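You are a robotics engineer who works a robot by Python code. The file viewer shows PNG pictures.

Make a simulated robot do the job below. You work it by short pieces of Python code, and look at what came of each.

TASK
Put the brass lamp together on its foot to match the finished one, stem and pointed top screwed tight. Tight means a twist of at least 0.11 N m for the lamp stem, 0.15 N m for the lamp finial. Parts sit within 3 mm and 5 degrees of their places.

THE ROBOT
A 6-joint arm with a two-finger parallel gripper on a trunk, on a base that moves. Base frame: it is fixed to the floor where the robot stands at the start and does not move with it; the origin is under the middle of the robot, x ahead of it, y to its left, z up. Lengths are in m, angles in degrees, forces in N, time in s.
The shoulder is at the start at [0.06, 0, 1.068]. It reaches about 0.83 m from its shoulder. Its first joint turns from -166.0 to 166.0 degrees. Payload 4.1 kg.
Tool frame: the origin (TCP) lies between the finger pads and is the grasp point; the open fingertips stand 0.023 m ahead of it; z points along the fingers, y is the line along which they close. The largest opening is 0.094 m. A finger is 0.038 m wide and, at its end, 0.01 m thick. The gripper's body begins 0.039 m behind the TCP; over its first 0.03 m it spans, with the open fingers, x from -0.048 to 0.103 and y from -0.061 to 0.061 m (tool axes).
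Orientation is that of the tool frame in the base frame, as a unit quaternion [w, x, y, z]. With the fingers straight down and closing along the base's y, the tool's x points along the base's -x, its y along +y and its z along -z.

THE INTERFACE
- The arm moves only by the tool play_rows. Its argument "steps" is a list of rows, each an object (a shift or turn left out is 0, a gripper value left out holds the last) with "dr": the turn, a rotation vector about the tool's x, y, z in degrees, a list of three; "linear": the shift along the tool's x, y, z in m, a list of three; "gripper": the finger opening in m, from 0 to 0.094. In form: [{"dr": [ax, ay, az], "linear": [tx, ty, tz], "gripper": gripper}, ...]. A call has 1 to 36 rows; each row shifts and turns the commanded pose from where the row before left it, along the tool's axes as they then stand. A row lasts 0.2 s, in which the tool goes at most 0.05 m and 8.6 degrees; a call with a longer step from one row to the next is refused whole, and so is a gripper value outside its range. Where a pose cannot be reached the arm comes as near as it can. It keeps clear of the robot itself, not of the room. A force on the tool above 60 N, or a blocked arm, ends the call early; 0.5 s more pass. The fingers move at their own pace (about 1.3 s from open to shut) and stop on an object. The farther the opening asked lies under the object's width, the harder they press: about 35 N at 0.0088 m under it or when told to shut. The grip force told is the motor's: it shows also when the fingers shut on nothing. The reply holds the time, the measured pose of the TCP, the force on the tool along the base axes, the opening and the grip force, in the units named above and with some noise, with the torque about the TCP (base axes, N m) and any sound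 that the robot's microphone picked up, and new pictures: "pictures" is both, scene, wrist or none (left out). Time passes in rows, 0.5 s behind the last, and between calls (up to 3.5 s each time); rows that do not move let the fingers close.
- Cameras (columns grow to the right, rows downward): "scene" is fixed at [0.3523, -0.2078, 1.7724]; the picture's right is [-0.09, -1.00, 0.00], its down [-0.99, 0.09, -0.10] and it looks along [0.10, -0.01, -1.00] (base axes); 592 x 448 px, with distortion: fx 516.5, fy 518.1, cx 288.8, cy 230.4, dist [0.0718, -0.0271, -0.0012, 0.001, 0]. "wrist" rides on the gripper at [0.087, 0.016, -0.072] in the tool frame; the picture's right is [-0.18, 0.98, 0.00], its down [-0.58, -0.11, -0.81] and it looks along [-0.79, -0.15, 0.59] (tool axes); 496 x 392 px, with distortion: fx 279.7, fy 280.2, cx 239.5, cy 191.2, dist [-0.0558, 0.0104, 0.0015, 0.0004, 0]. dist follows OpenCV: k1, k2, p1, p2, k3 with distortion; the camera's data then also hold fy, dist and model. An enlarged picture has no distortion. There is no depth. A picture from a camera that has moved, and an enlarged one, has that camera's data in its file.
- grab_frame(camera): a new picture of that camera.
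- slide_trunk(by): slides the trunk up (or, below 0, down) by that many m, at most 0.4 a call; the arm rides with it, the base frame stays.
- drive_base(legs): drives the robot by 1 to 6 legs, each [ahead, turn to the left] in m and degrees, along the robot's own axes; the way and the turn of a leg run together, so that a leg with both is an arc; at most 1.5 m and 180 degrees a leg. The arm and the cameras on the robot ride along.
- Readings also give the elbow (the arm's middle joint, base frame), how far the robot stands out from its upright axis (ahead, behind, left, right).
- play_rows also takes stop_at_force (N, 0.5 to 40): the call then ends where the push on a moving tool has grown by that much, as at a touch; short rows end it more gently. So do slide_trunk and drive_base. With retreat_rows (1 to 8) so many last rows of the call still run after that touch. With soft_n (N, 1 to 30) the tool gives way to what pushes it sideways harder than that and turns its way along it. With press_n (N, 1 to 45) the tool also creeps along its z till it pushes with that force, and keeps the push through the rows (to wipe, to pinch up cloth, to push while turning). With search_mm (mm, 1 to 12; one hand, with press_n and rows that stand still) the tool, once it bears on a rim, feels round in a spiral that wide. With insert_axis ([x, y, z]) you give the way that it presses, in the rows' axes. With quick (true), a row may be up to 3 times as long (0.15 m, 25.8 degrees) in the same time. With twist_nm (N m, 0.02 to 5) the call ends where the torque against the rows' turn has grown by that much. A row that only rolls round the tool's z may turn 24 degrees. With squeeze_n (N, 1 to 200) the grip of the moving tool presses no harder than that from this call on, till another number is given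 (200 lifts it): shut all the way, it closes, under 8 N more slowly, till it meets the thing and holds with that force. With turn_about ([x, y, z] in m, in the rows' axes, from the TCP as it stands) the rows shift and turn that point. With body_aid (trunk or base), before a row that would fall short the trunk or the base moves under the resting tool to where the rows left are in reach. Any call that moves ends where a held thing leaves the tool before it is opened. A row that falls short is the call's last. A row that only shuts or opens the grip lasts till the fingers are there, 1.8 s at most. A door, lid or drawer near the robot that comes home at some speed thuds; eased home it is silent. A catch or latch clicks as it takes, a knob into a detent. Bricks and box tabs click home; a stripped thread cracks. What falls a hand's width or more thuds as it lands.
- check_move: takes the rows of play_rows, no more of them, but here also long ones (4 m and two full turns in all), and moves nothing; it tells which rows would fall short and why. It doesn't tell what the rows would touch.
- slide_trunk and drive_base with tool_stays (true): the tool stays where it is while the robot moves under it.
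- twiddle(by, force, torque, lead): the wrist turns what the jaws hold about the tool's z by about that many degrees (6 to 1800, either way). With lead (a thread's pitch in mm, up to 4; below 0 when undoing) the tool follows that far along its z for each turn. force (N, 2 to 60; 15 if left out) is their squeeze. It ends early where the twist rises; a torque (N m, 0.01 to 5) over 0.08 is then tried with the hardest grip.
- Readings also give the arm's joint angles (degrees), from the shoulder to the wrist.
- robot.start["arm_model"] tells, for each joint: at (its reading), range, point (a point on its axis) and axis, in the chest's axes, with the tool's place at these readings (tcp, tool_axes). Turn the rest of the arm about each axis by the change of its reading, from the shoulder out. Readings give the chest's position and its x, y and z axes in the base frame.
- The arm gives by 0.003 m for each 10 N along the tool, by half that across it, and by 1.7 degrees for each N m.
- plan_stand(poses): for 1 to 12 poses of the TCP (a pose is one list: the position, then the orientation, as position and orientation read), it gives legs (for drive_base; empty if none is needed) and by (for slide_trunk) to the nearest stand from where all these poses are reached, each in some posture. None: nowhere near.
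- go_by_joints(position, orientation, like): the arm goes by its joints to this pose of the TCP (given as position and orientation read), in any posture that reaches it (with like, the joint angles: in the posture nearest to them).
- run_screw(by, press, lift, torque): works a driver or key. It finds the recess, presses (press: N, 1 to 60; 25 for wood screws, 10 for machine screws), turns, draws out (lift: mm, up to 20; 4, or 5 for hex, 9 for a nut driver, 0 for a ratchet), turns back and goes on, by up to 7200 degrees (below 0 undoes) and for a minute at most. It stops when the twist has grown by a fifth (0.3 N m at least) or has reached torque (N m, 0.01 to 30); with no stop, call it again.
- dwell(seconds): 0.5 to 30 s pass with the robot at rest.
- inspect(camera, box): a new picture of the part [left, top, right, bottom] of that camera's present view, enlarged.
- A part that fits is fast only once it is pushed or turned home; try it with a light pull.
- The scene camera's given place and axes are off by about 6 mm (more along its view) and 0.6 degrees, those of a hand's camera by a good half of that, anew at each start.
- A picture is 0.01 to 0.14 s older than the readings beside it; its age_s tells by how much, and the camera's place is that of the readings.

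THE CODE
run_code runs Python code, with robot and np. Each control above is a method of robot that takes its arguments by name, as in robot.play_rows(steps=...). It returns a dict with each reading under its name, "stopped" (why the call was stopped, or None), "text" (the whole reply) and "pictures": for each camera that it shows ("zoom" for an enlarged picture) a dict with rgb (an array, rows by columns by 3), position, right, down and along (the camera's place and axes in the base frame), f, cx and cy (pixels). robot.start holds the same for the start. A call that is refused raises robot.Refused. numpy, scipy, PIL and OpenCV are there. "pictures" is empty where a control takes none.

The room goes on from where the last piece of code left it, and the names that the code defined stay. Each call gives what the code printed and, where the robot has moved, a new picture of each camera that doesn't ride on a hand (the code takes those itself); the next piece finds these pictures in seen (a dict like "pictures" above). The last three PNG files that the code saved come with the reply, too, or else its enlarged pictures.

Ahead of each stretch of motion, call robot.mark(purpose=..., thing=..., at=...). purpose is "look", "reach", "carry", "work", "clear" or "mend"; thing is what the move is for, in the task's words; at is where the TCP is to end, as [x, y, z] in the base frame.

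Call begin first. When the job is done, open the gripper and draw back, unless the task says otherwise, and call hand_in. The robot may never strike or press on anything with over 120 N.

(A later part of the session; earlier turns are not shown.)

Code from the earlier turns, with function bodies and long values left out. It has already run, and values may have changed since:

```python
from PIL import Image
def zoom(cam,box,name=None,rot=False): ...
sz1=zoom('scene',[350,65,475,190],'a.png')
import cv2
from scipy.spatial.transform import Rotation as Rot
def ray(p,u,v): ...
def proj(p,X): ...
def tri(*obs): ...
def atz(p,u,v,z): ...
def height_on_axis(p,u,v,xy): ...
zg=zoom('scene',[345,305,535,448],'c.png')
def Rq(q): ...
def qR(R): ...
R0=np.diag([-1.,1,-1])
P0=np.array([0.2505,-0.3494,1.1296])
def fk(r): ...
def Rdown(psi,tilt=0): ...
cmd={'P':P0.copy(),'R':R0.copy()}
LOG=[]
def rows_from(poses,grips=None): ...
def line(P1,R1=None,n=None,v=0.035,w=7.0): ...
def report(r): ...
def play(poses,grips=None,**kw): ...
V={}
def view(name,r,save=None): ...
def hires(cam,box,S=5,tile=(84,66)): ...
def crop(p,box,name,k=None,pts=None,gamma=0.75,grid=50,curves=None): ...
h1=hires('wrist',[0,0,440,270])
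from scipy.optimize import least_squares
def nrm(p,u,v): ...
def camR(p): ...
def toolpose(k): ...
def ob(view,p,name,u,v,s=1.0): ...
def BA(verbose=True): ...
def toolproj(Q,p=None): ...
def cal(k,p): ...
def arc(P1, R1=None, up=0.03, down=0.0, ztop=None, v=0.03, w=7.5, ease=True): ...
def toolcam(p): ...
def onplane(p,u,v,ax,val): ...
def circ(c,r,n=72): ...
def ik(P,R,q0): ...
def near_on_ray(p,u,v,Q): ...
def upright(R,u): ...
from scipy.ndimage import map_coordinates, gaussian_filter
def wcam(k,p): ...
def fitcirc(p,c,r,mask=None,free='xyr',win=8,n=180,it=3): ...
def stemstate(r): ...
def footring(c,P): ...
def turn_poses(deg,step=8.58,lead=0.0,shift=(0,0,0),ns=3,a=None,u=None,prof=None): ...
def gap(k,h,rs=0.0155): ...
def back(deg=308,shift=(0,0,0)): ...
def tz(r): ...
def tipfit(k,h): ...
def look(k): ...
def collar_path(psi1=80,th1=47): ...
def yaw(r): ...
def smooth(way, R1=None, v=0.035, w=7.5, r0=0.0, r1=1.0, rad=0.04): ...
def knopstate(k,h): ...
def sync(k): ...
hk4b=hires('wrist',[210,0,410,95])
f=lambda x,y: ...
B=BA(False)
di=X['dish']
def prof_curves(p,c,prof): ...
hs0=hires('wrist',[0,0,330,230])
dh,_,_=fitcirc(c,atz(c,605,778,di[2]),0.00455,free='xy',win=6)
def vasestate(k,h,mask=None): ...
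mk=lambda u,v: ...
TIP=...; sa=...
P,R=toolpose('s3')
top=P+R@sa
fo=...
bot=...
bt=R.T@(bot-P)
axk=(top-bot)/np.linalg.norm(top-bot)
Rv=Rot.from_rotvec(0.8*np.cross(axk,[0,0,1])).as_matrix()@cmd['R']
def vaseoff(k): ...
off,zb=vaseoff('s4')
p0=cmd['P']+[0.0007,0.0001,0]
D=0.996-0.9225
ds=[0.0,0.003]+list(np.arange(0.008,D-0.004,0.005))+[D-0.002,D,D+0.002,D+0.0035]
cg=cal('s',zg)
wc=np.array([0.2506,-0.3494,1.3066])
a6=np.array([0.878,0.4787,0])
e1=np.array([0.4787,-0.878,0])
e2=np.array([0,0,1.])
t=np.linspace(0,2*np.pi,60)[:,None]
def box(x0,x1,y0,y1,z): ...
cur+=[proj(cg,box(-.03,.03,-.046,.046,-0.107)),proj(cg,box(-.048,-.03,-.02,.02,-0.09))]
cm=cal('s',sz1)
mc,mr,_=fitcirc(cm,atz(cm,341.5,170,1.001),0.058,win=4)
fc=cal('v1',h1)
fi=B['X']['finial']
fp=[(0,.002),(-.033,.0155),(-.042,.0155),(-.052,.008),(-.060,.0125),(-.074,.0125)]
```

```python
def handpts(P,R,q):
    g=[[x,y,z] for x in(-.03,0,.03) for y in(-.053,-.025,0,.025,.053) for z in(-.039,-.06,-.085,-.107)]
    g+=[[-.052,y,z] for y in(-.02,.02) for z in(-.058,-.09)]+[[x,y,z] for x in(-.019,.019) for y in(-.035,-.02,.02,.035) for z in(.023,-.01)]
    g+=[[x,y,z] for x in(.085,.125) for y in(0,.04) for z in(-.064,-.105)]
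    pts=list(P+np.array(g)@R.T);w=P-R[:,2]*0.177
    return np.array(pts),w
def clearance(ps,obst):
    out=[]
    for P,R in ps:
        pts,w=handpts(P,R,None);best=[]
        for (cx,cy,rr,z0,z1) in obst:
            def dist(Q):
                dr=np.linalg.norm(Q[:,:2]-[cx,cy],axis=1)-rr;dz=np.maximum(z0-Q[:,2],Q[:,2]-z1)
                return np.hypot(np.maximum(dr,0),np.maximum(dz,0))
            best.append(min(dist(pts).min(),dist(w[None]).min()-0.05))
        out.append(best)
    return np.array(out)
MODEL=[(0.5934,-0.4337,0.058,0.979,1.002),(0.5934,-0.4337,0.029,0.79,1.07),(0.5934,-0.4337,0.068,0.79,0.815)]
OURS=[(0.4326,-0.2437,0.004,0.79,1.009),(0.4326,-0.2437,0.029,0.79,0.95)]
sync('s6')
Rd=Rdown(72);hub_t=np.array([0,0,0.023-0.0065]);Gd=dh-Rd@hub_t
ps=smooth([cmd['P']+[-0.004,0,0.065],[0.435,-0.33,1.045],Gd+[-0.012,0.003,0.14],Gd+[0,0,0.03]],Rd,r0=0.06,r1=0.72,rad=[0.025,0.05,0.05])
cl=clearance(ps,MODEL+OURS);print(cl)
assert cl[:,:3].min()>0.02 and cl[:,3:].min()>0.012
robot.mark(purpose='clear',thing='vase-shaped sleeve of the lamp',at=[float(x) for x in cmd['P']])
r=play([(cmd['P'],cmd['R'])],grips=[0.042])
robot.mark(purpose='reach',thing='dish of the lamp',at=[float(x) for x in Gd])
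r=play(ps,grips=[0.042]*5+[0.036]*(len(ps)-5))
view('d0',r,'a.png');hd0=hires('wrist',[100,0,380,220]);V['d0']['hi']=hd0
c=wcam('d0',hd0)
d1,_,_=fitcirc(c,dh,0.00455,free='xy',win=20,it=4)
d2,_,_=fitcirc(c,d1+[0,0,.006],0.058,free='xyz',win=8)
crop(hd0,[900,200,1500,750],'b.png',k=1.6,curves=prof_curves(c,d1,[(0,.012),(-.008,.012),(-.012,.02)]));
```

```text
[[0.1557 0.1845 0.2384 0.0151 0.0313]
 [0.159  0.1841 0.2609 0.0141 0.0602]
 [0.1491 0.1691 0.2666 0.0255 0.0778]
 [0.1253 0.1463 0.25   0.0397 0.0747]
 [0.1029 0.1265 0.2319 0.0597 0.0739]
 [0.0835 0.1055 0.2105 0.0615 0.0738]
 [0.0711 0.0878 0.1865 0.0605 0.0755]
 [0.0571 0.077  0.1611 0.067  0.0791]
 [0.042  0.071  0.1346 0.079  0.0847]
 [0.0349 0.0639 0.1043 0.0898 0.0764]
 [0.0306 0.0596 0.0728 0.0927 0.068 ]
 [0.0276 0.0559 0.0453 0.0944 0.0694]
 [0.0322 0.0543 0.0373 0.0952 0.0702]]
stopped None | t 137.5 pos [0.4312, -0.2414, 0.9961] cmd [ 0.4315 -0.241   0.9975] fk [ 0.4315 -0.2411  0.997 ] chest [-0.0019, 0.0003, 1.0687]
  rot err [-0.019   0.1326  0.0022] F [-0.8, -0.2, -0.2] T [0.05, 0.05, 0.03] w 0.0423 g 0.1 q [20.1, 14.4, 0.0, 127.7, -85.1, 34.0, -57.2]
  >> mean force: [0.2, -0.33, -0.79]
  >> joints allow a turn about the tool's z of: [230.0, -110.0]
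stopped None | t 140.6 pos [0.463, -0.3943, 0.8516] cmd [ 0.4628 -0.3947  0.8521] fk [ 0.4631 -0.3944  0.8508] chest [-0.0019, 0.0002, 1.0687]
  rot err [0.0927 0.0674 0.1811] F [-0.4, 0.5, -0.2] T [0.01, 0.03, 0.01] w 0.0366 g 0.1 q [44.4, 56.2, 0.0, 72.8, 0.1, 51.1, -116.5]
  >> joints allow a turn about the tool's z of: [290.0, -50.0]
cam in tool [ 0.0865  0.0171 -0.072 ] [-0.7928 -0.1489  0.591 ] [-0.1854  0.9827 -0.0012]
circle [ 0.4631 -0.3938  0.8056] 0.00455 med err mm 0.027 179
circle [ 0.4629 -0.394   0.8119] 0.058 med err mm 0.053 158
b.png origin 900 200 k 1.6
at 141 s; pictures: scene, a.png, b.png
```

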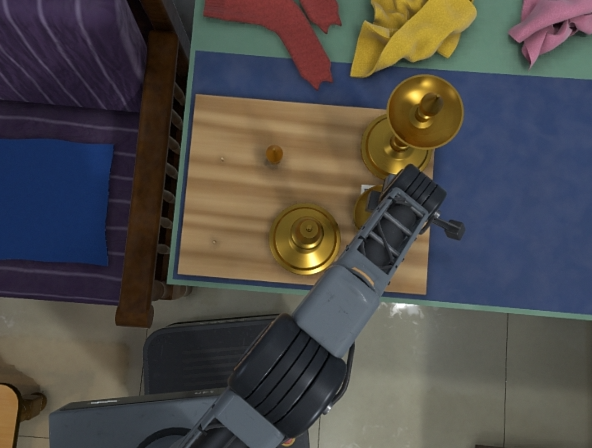

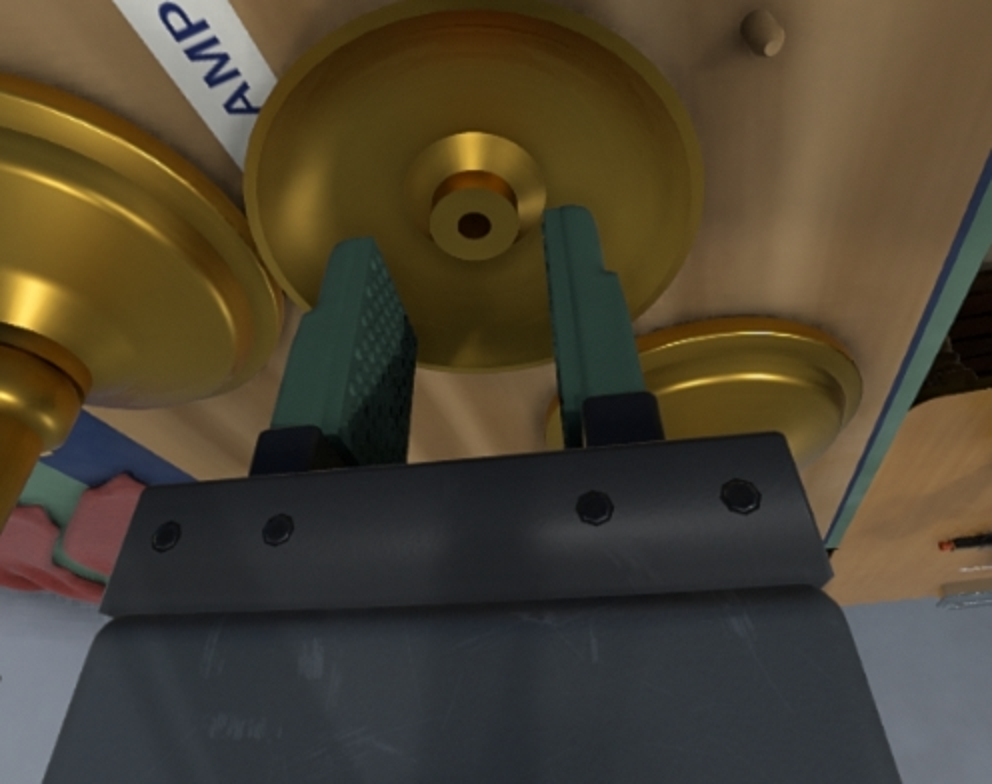

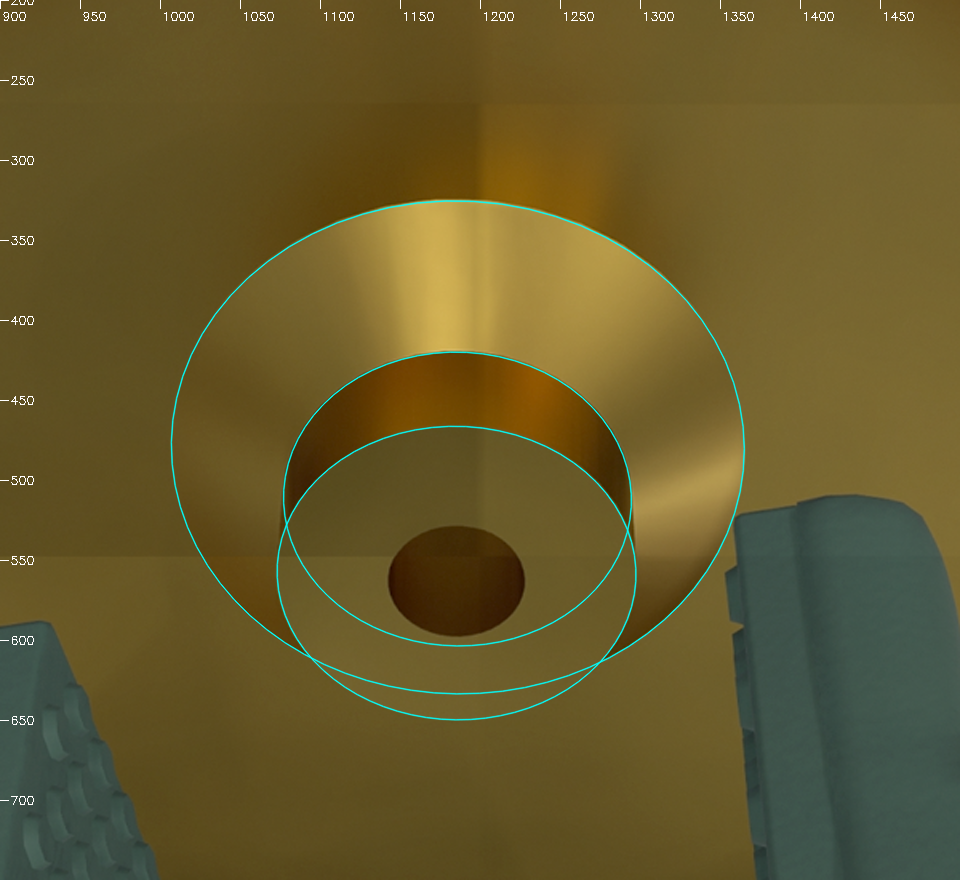

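```python
P,R=toolpose('d0');d=(d1+[-.0001,-.0002,0.0002])-(P+R@hub_t);print(d)
G=cmd['P']+d
r=play([(G+[0,0,z],Rd) for z in(0.016,0.006,0.002,0.0,0.0)],grips=[0.033]*4+[0.0])
view('d1',r,'a.png')
def dishstate(k):
    h=hires('wrist',[90,20,390,225]);V[k]['hi']=h
    c=wcam(k,h);P,R=toolpose(k)
    a,_,_=fitcirc(c,P+R@hub_t,0.00455,free='xy',win=20,it=4)
    rim,_,_=fitcirc(c,a+[0,0,.006],0.058,free='xyz',win=6,mask=lambda u,v:(v<700))
    a,_,_=fitcirc(c,np.r_[rim[:2],rim[2]-.006],0.00455,free='xy',win=8)
    print('  hub in tool',R.T@(a-P),'rim',R.T@(rim-P));return R.T@(a-P),R.T@(rim-P)
da,db=dishstate('d1')
```

```text
[ 0.0002  0.0002 -0.029 ]
stopped None | t 142.5 pos [0.4624, -0.3943, 0.8293] cmd [ 0.4629 -0.3945  0.8231] fk [ 0.4637 -0.3953  0.8281] chest [-0.0014, 0.0003, 1.0679]
  rot err [-0.0927 -0.0673  0.0211] F [-3.9, 1.4, 16.8] T [0.07, 0.1, 0.02] w 0.0001 g 26.6 q [44.4, 59.0, 0.0, 71.8, 0.0, 49.2, -116.3]
  >> joints allow a turn about the tool's z of: [280.0, -50.0]
cam in tool [ 0.0856  0.0174 -0.0795] [-0.7924 -0.1496  0.5915] [-0.1859  0.9825 -0.0005]
circle [ 0.4632 -0.3956  0.8125] 0.00455 med err mm 0.149 179
circle [ 0.4632 -0.3955  0.8184] 0.058 med err mm 0.112 77
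circle [ 0.4632 -0.3955  0.8124] 0.00455 med err mm 0.149 179
  hub in tool [ 0.0009 -0.0005  0.0165] rim [ 0.001  -0.0005  0.0105]
at 143 s; pictures: scene, a.png
```

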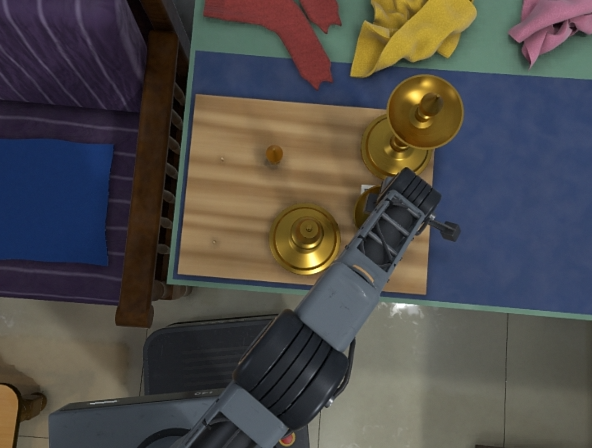

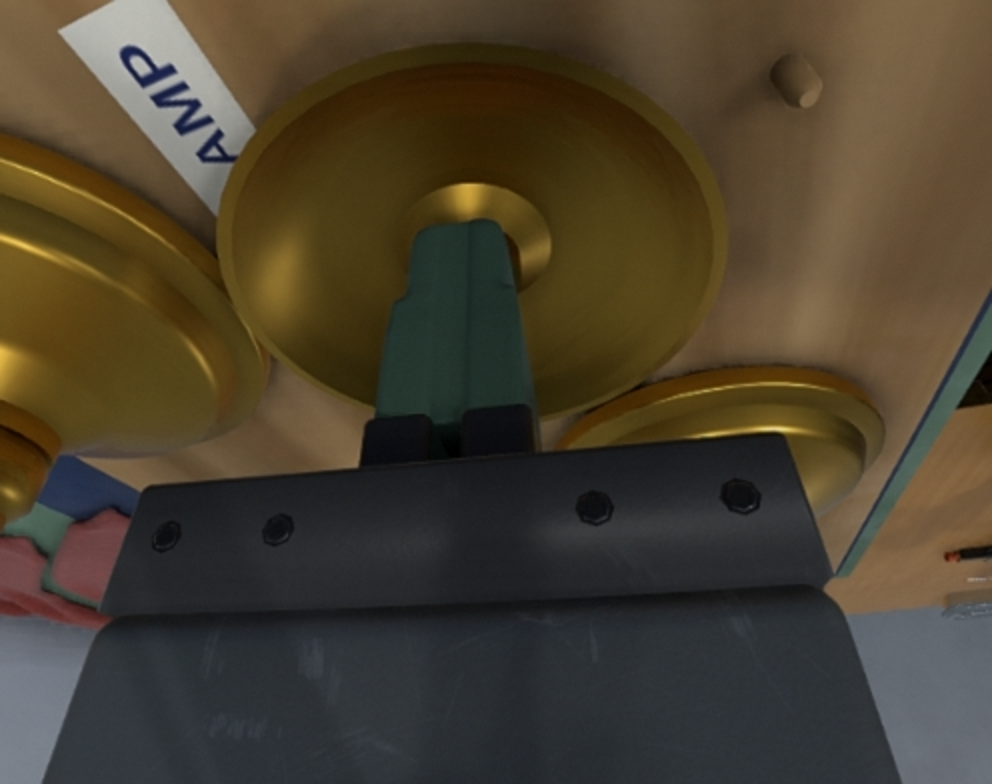

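```python
hd1=V['d1']['hi'];c=wcam('d1',hd1);P,R=toolpose('d1')
rim,_,_=fitcirc(c,[0.4629,-0.394,0.8118],0.058,free='xyz',win=8,mask=lambda u,v:(v<800))
cb,_,_=fitcirc(c,rim-[0,0,.018],0.020,free='xy',win=8,mask=lambda u,v:(v<520)|(u>1320))
print('hub top in tool',R.T@(rim-[0,0,.006]-P),R.T@(cb+[0,0,.012]-P))
def enh(p,box,s1=2,s2=10,g=12):
    im=p['rgb'][box[1]:box[3],box[0]:box[2]].astype(np.float32)
    d=gaussian_filter(im,(s1,s1,0))-gaussian_filter(im,(s2,s2,0))
    return (128+g*d).clip(0,255).astype(np.uint8)
Image.fromarray(enh(hd1,[500,60,1870,1070],3,9,25)).save('a.png')
crop(hd1,[500,60,1870,1070],'b.png',k=1,gamma=.6)
c1=cal('v1',h1)
crop(h1,[0,780,420,1060],'c.png',k=3,gamma=.7,curves=[proj(c1,circ(mc,0.058))]);
```

```text
circle [ 0.4634 -0.3943  0.8114] 0.058 med err mm 0.03 96
circle [ 0.4634 -0.3943  0.7934] 0.02 med err mm 0.021 90
hub top in tool [-0.0003 -0.0003  0.0235] [-0.0003 -0.0003  0.0235]
b.png origin 500 60 k 1
c.png origin 0 780 k 3
at 143 s; pictures: a.png, b.png, c.png
```

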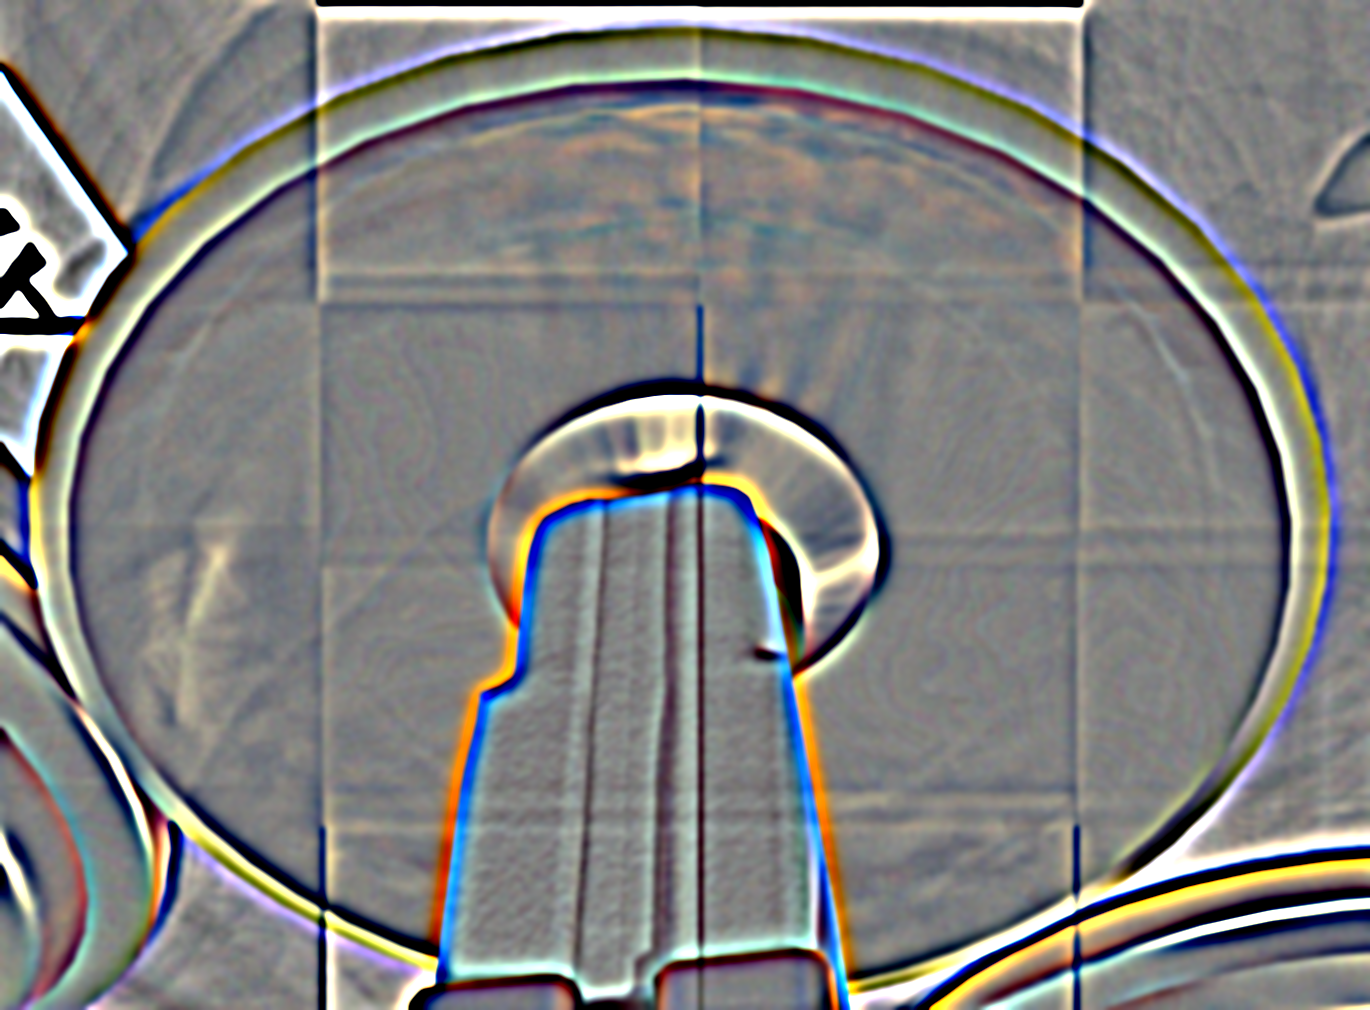

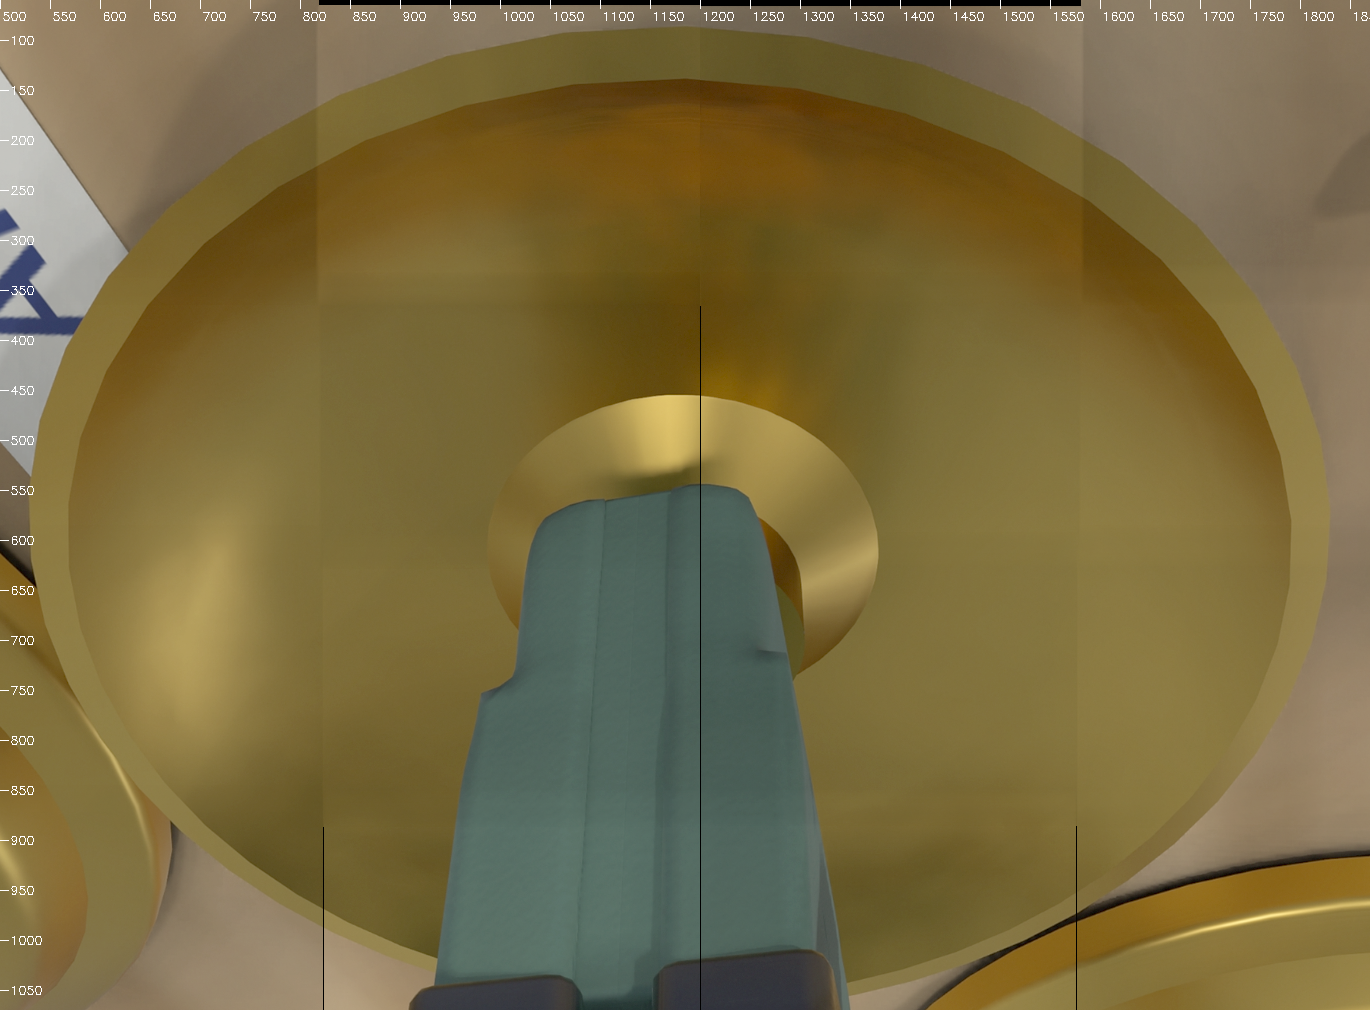

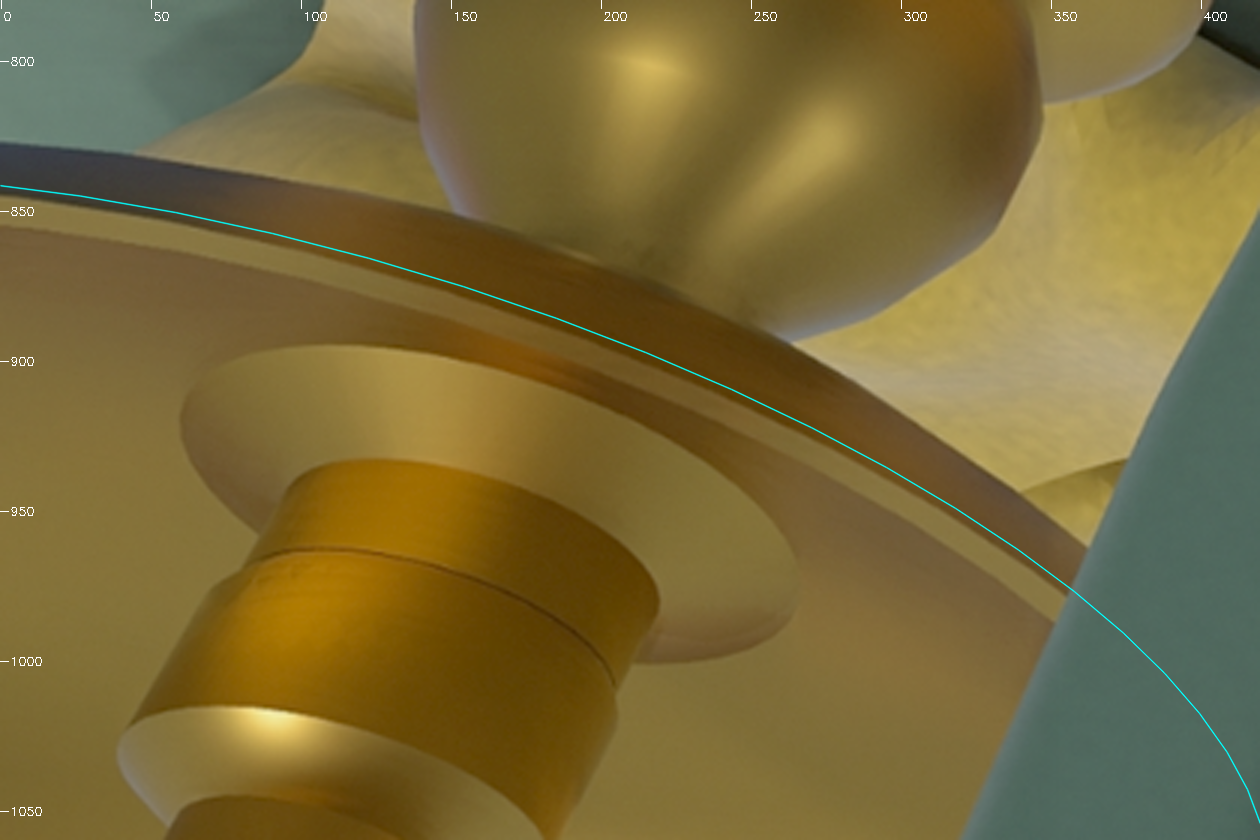

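```python
import matplotlib;matplotlib.use('Agg');import matplotlib.pyplot as plt
```

```text
Traceback (most recent call last):
  File "code57", line 2, in <module>
    import matplotlib;matplotlib.use('Agg');import matplotlib.pyplot as plt
    ^^^^^^^^^^^^^^^^^
ModuleNotFoundError: No module named 'matplotlib'
at 143 s; pictures: none, as the robot has not moved
```

```python
rs=np.arange(22,55,0.25);zs_=np.arange(3,22.1,0.25);ang=np.linspace(0,2*np.pi,240,endpoint=False)
def score(c,cen,mask):
    im=np.log(gaussian_filter(c['rgb'].astype(np.float32)[...,:2].mean(2),2.0)+5)
    out=np.zeros((len(zs_),len(rs)))
    for i,z in enumerate(zs_):
        Q=np.stack([cen[0]+rs[:,None]*1e-3*np.cos(ang),cen[1]+rs[:,None]*1e-3*np.sin(ang),np.full((len(rs),len(ang)),cen[2]+z*1e-3)],-1)
        uv=proj(c,Q.reshape(-1,3));I=map_coordinates(im,[uv[:,1],uv[:,0]],order=1).reshape(len(rs),-1)
        o=c['position'];Qr=o+(Q-o)*((cen[2]+.022-o[2])/(Q[...,2]-o[2]))[...,None];Qh=o+(Q-o)*((cen[2]+.004-o[2])/(Q[...,2]-o[2]))[...,None]
        ok=(np.linalg.norm(Qr[...,:2]-cen[:2],axis=-1)<.0515)&(np.linalg.norm(Qh[...,:2]-cen[:2],axis=-1)>.024)&mask(uv[:,0],uv[:,1]).reshape(I.shape)
        d=gaussian_filter(I,(2,2),order=(2,0),mode=('nearest','wrap'))-gaussian_filter(I,(4,2),order=(2,0),mode=('nearest','wrap'))
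        out[i]=(np.minimum(np.abs(d),.0008)*ok).sum(1)/np.maximum(ok.sum(1),40)
    return out
S1=score(wcam('d1',hd1),rim-[0,0,.022],lambda u,v:(v<500)|(u<900)|(u>1380))
S0=score(wcam('d0',hd0),d2-[0,0,.022],lambda u,v:(v>20)&((v<470)|(u<700)|(u>1600)|((u>1100)&(u<1320)&(v>700))))
S2=score(cal('k4',hk4b),di-[0,0,.016],lambda u,v:(v>20))
S3=score(wcam('s0',hs0),dh-[0,0,.016],lambda u,v:(v<560)|(u<560))
ims=[cv2.resize(((S/np.percentile(S,99.5)).clip(0,1)*255).astype(np.uint8)[::-1],None,fx=5,fy=5,interpolation=cv2.INTER_NEAREST) for S in(S1,S0,S2,S3)]
Image.fromarray(np.vstack([np.hstack(ims[:2]),np.hstack(ims[2:])])).save('a.png')
o,da_=ray(c1,200,895);o,db_=ray(c1,207.5,869.5);Q=atz(c1,200,895,1.001)
print('band mm',np.linalg.norm(Q-o)*np.arccos(da_@db_)*1e3,'elev',np.degrees(np.arcsin(-da_[2])),np.degrees(np.arcsin(-db_[2])))
def Rrim(al,sl):
    a,s=np.radians([al,sl]);z=-np.array([np.cos(a)*np.cos(s),np.sin(a)*np.cos(s),np.sin(s)]);x=np.array([-np.sin(a),np.cos(a),0]);return np.stack([x,np.cross(z,x),z],1)
for al in(180,195,210,225,240):
    Rr=Rrim(al,45);e=np.array([np.cos(np.radians(al)),np.sin(np.radians(al)),0])
    q1,_=ik(rim+e*0.06+[0,0,.006],Rr,[55,40,0,110,80,40,-170]);q2,_=ik(TIP+e*0.06+[0,0,.02],Rr,q1);print(al,q1.round(0),q2.round(0))
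```

```text
band mm 5.11610053134515 elev 30.6170428689166 31.48281100184366
180 [  61.   53.    0.  101.   90.   38. -232.] [  52.    3.    0.  134.   74.   36. -203.]
195 [  63.   57.    0.   90.   69.   48. -224.] [  56.   10.    0.  126.   64.   48. -208.]
210 [  63.   64.    0.   75.   55.   60. -221.] [  58.   17.    0.  116.   55.   60. -212.]
225 [  63.   72.    0.   57.   45.   73. -220.] [  57.   24.    0.  105.   47.   71. -216.]
240 [  61.   87.    0.   27.   37.   92. -218.] [  55.   31.    0.   93.   40.   81. -221.]
at 143 s; pictures: a.png
```

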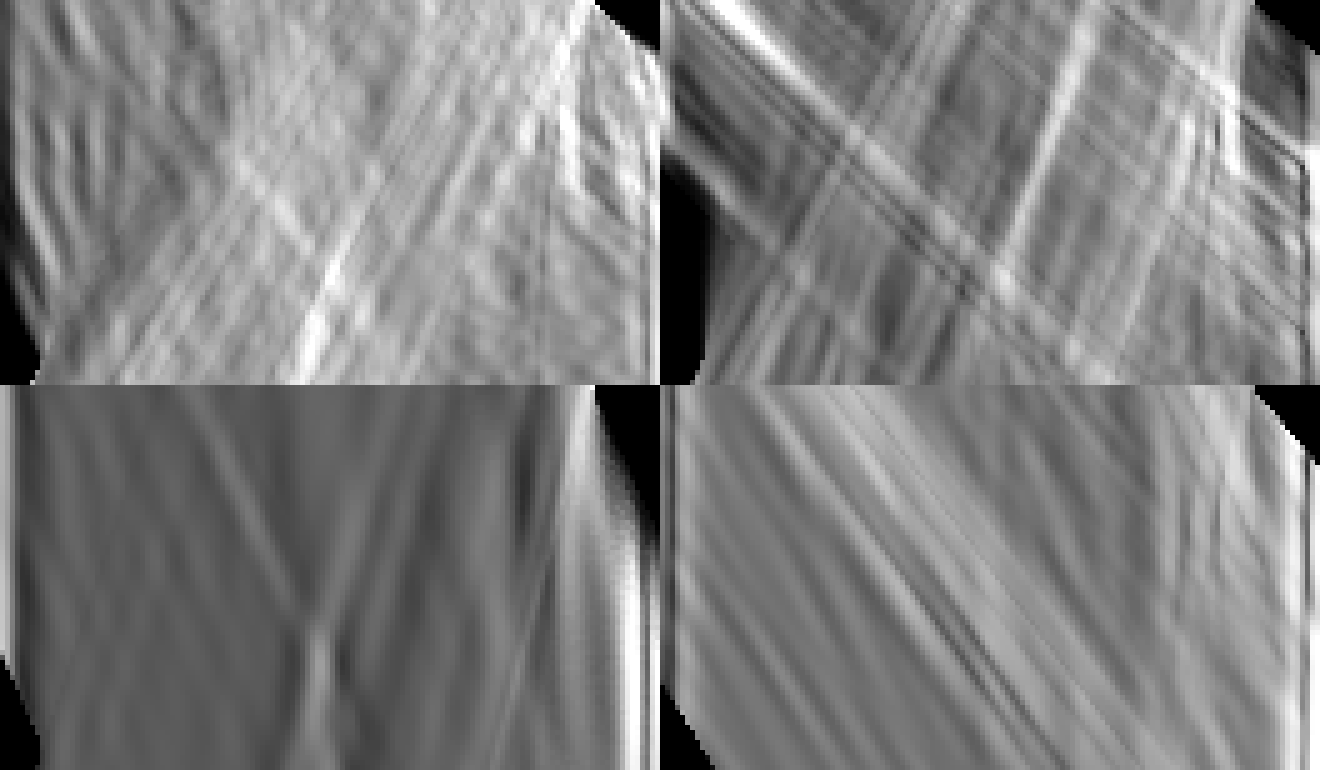

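```python
AL,SL=220,54
Rr=Rrim(AL,SL)@np.diag([-1.,-1,1]);e=np.array([np.cos(np.radians(AL)),np.sin(np.radians(AL)),0])
tv=-Rr[:,2];nout=-Rr[:,1];print(tv,nout)
base=np.array([0.4632,-0.3944,0.7895])
def rimpose(s,n): return base+tv*(s+0.023)+nout*n
cmd['P']=np.array([0.4634,-0.3945,0.8225])
pre=rimpose(0.037+0.026,0.0304)
ps=smooth([cmd['P']+[0,0,0.045],pre+tv*0.02,pre],Rr,r0=0.14,r1=0.95,rad=[0.025,0.02],w=12)
cl=clearance(ps,MODEL+OURS+[(0.4632,-0.3944,0.058,0.79,0.8118)]);q=LOG[-1]['joint angles']
for (p,R_),c_ in zip(ps,cl):
    q,_=ik(p,R_,q);print(p,q.round(0),c_.round(3))
print(robot.check_move(steps=rows_from(ps))['text'])
assert cl[:,:5].min()>0.02
robot.mark(purpose='mend',thing='dish of the lamp',at=[float(x) for x in rimpose(0.037,0.0319)])
r=play(ps,grips=[0.0]*2+[0.015]*(len(ps)-2),quick=True)
view('d2',r,'a.png');hd2=hires('wrist',[10,0,400,230]);V['d2']['hi']=hd2
c=wcam('d2',hd2)
crop(hd2,[50,50,1800,1100],'b.png',k=.8,gamma=.6,grid=100,curves=prof_curves(c,base,[(.022,.058),(.016,.012),(.0132,.0534)]));
```

```text
[-0.4503 -0.3778  0.809 ] [-0.6197 -0.52   -0.5878]
[ 0.4634 -0.3945  0.8357] [  44.   58.    0.   72.    0.   50. -116.] [0.029 0.054 0.034 0.095 0.07  0.001]
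[ 0.463  -0.3948  0.8489] [  45.   58.    0.   70.    3.   55. -110.] [0.028 0.048 0.033 0.099 0.074 0.012]
[ 0.4605 -0.3969  0.8577] [  46.   59.    0.   67.    6.   60. -102.] [0.023 0.045 0.037 0.099 0.074 0.018]
[ 0.4548 -0.4017  0.8635] [ 48.  59.   0.  65.   9.  64. -94.] [0.028 0.053 0.043 0.103 0.078 0.022]
[ 0.4476 -0.4077  0.8649] [ 50.  60.   0.  63.  12.  67. -87.] [0.044 0.066 0.049 0.111 0.086 0.021]
[ 0.4404 -0.4137  0.864 ] [ 52.  62.   0.  61.  16.  69. -79.] [0.054 0.073 0.057 0.122 0.097 0.018]
[ 0.4331 -0.4198  0.8629] [ 54.  62.   0.  61.  19.  71. -72.] [0.069 0.086 0.067 0.13  0.105 0.017]
[ 0.4258 -0.4259  0.8618] [ 56.  63.   0.  61.  23.  71. -64.] [0.078 0.098 0.079 0.137 0.112 0.019]
[ 0.4186 -0.4319  0.8607] [ 58.  63.   0.  61.  27.  71. -57.] [0.092 0.108 0.089 0.141 0.116 0.019]
[ 0.4113 -0.438   0.8596] [ 60.  63.   0.  62.  30.  70. -50.] [0.106 0.12  0.092 0.146 0.121 0.022]
[ 0.4044 -0.4438  0.8568] [ 62.  63.   0.  64.  34.  69. -43.] [0.113 0.12  0.092 0.152 0.127 0.027]
[ 0.4023 -0.4455  0.8485] [ 63.  63.   0.  66.  38.  66. -36.] [0.12  0.118 0.087 0.156 0.131 0.027]
[ 0.4056 -0.4427  0.8412] [ 62.  63.   0.  67.  39.  65. -35.] [0.122 0.115 0.081 0.15  0.125 0.022]
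every row is in reach
stopped None | t 145.6 pos [0.4039, -0.4415, 0.8401] cmd [ 0.4056 -0.4427  0.8412] fk [ 0.4041 -0.4416  0.8399] chest [0.0021, -0.0006, 1.069]
  rot err [ 0.1961  0.0999 -0.3133] F [0.3, 0.0, 0.0] T [0.01, 0.02, 0.02] w 0.0152 g 0.0 q [62.5, 63.2, 0.0, 67.7, 39.4, 64.3, -34.5]
  >> joints allow a turn about the tool's z of: [200.0, -130.0]
cam in tool [ 0.0895  0.0178 -0.0732] [-0.7908 -0.1565  0.5918] [-0.1921  0.9814  0.0029]
b.png origin 50 50 k 0.8
at 146 s; pictures: scene, a.png, b.png
```

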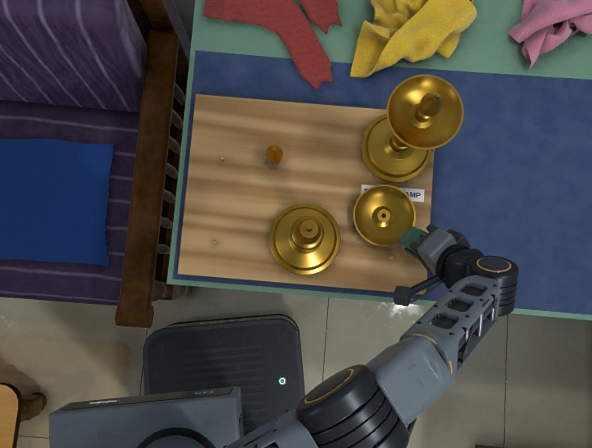

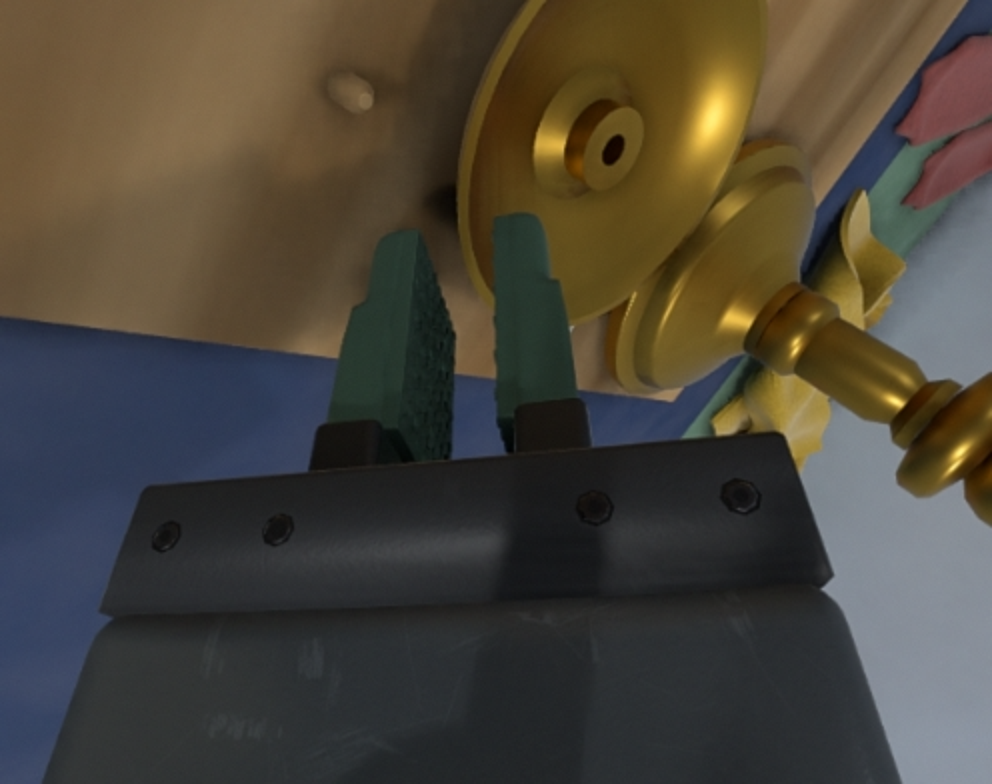

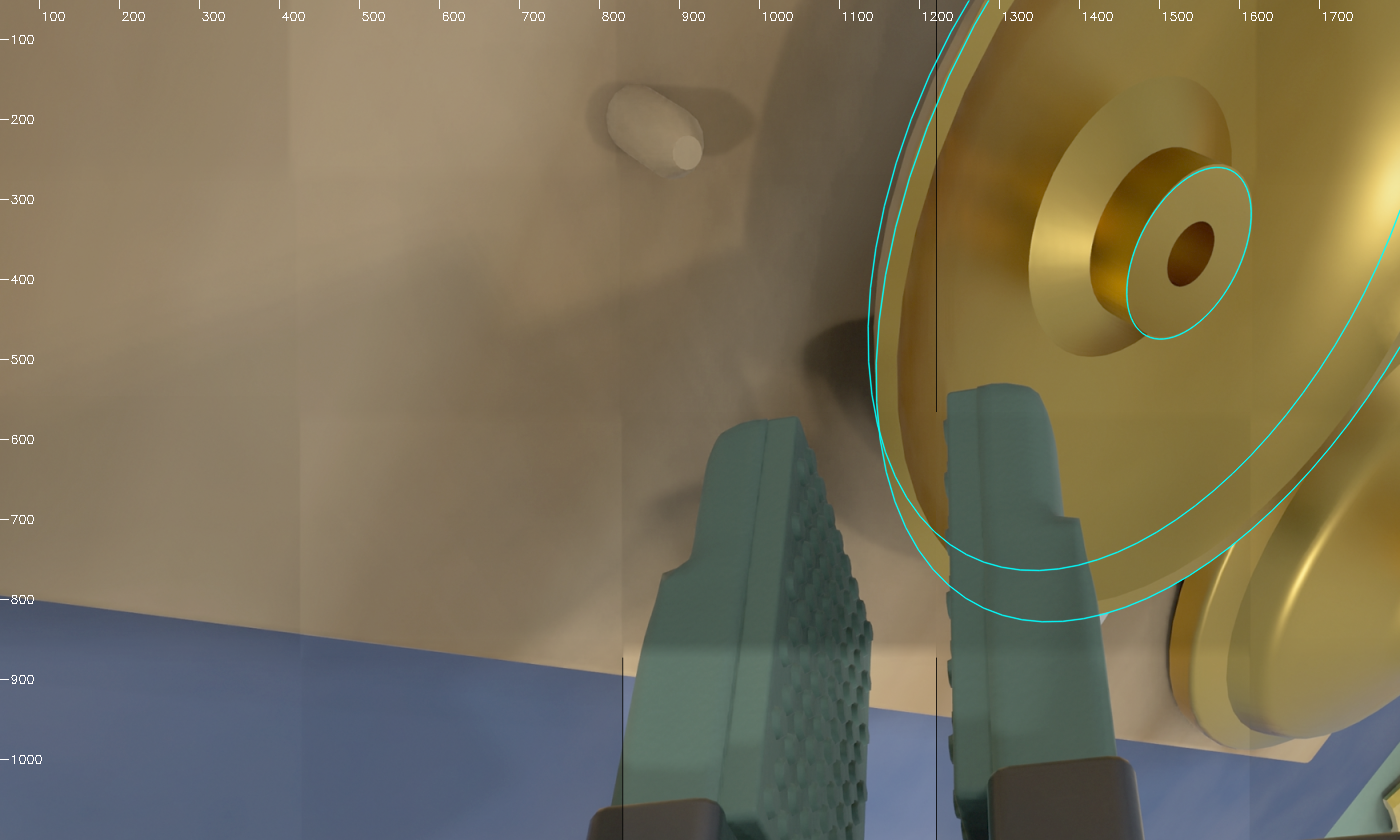

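```python
P,R=toolpose('d2')
hh,_,_=fitcirc(c,base+[0,0,.016],0.00455,free='xy',win=8)
rm,_,_=fitcirc(c,base+[0,0,.022],0.0545,free='xyz',win=5,mask=lambda u,v:(v<520)&(v>10))
base2=rm-[0,0,.022];print(base2,'tip s,n',(P+R[:,2]*.023-base2)@tv,(P-base2)@nout,'x',(P-base2)@Rr[:,0])
base=(base+base2)/2
cmd['P'],cmd['R']=P,R
ps=[(rimpose(s,0.0302),Rr) for s in(0.058,0.053,0.048,0.044,0.041,0.0385,0.037)]
r=play(ps,stop_at_force=5)
view('d3',r,'a.png');P,R=toolpose('d3');print('tip s,n',(P+R[:,2]*.023-base)@tv,(P+R[:,2]*.023-base)@nout,'x',(P-base)@Rr[:,0])
```

```text
circle [ 0.4631 -0.3941  0.8055] 0.00455 med err mm 0.001 179
circle [ 0.4617 -0.394   0.8125] 0.0545 med err mm 0.042 56
[ 0.4617 -0.394   0.7905] tip s,n 0.06134780646988398 0.03094432544246807 x 0.0008343288050360284
stopped None | t 147.3 pos [0.4167, -0.4337, 0.821] cmd [ 0.4167 -0.4326  0.8208] fk [ 0.4166 -0.4331  0.8206] chest [0.0022, -0.0006, 1.069]
  rot err [ 0.081  -0.3213  0.2761] F [0.8, -0.1, -0.2] T [0.0, -0.01, -0.01] w 0.0152 g 0.0 q [61.1, 65.6, 0.0, 66.9, 40.8, 62.7, -35.7]
  >> joints allow a turn about the tool's z of: [200.0, -130.0]
cam in tool [ 0.0878  0.016  -0.0733] [-0.7927 -0.1413  0.5931] [-0.1792  0.9838 -0.0053]
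tip s,n 0.03738134945084336 0.030310695130330145 x -0.0001471125880608946
at 147 s; pictures: scene, a.png
```

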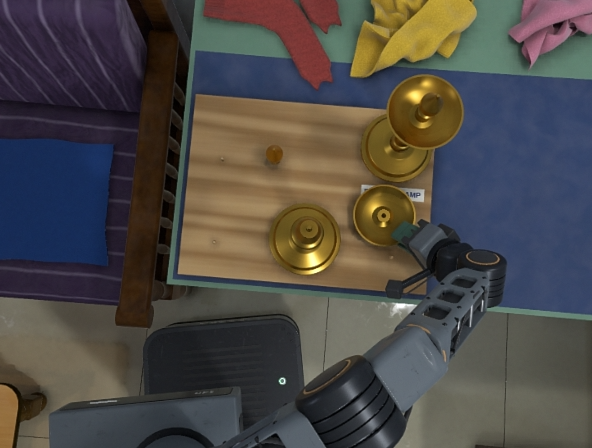

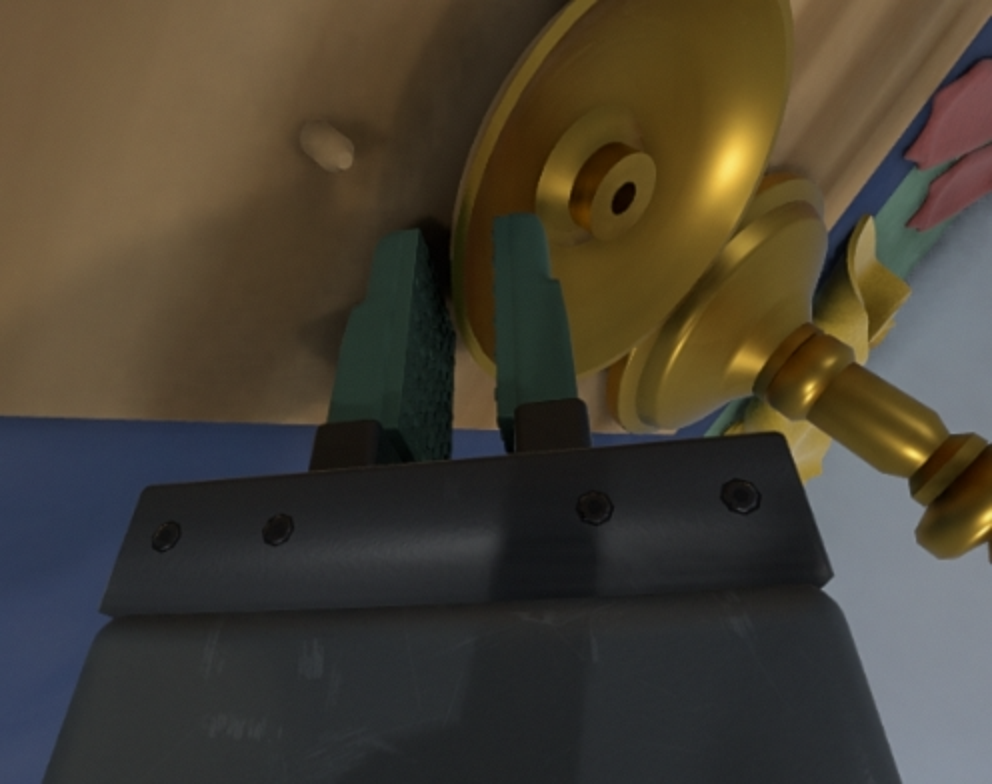

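```python
def frame(u):
    u=u/np.linalg.norm(u);a=np.cross(u,[1,0,0.]);a/=np.linalg.norm(a);return a,np.cross(u,a),u
def circ3(c,u,z,rr,n=120):
    a,b,u=frame(u);t=np.linspace(0,2*np.pi,n)[:,None];return c+u*z+rr*(np.cos(t)*a+np.sin(t)*b)
def fitpose(p,c,u,prof,mask,wins=(14,8,4,3)):
    im=gaussian_filter(p['rgb'].astype(np.float32),(1,1,0));c=np.array(c,float);u=np.array(u,float);o=p['position']
    for w in wins:
        D=[];Z=[];RR=[]
        for z,rr in prof:
            uv=proj(p,circ3(c,u,z,rr))[:-1];t=np.roll(uv,-1,0)-np.roll(uv,1,0);nn=np.stack([t[:,1],-t[:,0]],1);nn/=np.linalg.norm(nn,axis=1)[:,None]
            ok=(uv[:,1]>w+3)&mask(uv[:,0],uv[:,1]);s=np.arange(-w,w+.01,.25)
            for a,b in zip(uv[ok],nn[ok]):
                L=a+s[:,None]*b;pr=np.stack([map_coordinates(im[...,ch],[L[:,1],L[:,0]],order=1) for ch in range(3)],1)
                g=gaussian_filter(np.linalg.norm(np.gradient(pr,axis=0),axis=1),2);D.append(ray(p,*L[np.argmax(g)])[1]);Z.append(z);RR.append(rr)
        D,Z,RR=map(np.array,(D,Z,RR));a,b,_=frame(u)
        def f(x):
            uu=u+a*x[3]+b*x[4];uu/=np.linalg.norm(uu);C=c+x[:3]+Z[:,None]*uu
            Q=o+D*(((C-o)@uu)/(D@uu))[:,None];return (np.linalg.norm(Q-C,axis=1)-RR)*1e3
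        s_=least_squares(f,np.zeros(5),loss='cauchy',f_scale=.2,x_scale=[1e-3]*3+[.02]*2)
        c=c+s_.x[:3];u=u+a*s_.x[3]+b*s_.x[4];u/=np.linalg.norm(u)
    print('  pose',c,u,'med',np.median(np.abs(s_.fun)).round(3));return c,u
DP=[(.022,.058),(.022,.0545),(.016,.012),(.016,.00455),(.004,.020)]
dmask=lambda u,v:~((v>520)&(u<1420))
def dishpose(k,c0,u0,save='b.png'):
    h=hires('wrist',[190,0,410,215]);V[k]['hi']=h;tc=toolcam(h)
    c_,u_=fitpose(tc,c0,u0,DP,dmask);P,R=toolpose(k)
    print('  world',P+R@c_,'axis',R@u_,'tilt',np.degrees(np.arccos((R@u_)[2])).round(2))
    crop(h,[950,0,2050,1075],save,k=.8,gamma=.6,grid=100,curves=[proj(tc,circ3(c_,u_,z,rr)) for z,rr in DP]);return c_,u_
P,R=toolpose('d3');dc,du=dishpose('d3',R.T@(base-P),R.T@np.array([0,0,1.]))
p1=cmd['P']-tv*0.0008+nout*0.0008
r=play([(p1,Rr),(p1,Rr)],grips=[0.015,0.0])
view('d4',r);dc,du=dishpose('d4',dc,du,'a.png')
if r['width']>0.004 and np.linalg.norm(r['wrist_force'])<15:
    robot.mark(purpose='carry',thing='dish of the lamp',at=[0.386,-0.283,1.01])
    r=play([(p1+[0,0,d],Rr) for d in(0.002,0.006,0.012)])
    view('d5',r);dc,du=dishpose('d5',dc,du)
```

```text
pose [-0.0003  0.0303  0.061 ] [-0.0006  0.5925 -0.8056] med 0.04
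  world [ 0.4629 -0.3941  0.7898] axis [-0.0006  0.0013  1.    ] tilt 0.08
b.png origin 950 0 k 0.8
stopped None | t 148.2 pos [0.4173, -0.4331, 0.8201] cmd [ 0.4166 -0.4327  0.8197] fk [ 0.4177 -0.4332  0.8202] chest [0.0021, -0.0004, 1.069]
  rot err [ 0.3162 -0.5901  0.3875] F [0.4, 0.8, 2.3] T [0.16, -0.21, 0.02] w 0.0075 g 34.6 q [61.1, 65.9, 0.0, 66.5, 41.1, 63.0, -35.9]
  >> joints allow a turn about the tool's z of: [200.0, -130.0]
cam in tool [ 0.0865  0.016  -0.0731] [-0.7914 -0.1367  0.5959] [-0.1778  0.984  -0.0104]
  pose [0.0001 0.0292 0.0602] [-0.0024  0.6005 -0.7996] med 0.036
  world [ 0.4628 -0.3945  0.7894] axis [0.0032 0.0027 1.    ] tilt 0.24
a.png origin 950 0 k 0.8
stopped None | t 149.3 pos [0.4164, -0.4332, 0.8304] cmd [ 0.4166 -0.4327  0.8317] fk [ 0.4169 -0.4327  0.8298] chest [0.0023, -0.0007, 1.069]
  rot err [-0.1026 -0.1154  0.3243] F [0.2, 0.7, -2.6] T [-0.07, 0.12, -0.01] w 0.0066 g 34.8 q [61.0, 64.3, 0.0, 67.6, 40.4, 63.0, -35.0]
  >> joints allow a turn about the tool's z of: [200.0, -130.0]
cam in tool [ 0.0867  0.0151 -0.072 ] [-0.7916 -0.1436  0.5939] [-0.1786  0.9839 -0.0002]
  pose [-0.0026  0.0301  0.0648] [ 0.0233  0.5674 -0.8231] med 0.282
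  world [ 0.466  -0.3945  0.7955] axis [-0.0353  0.0017  0.9994] tilt 2.03
b.png origin 950 0 k 0.8
at 149 s; pictures: scene, a.png, b.png
```

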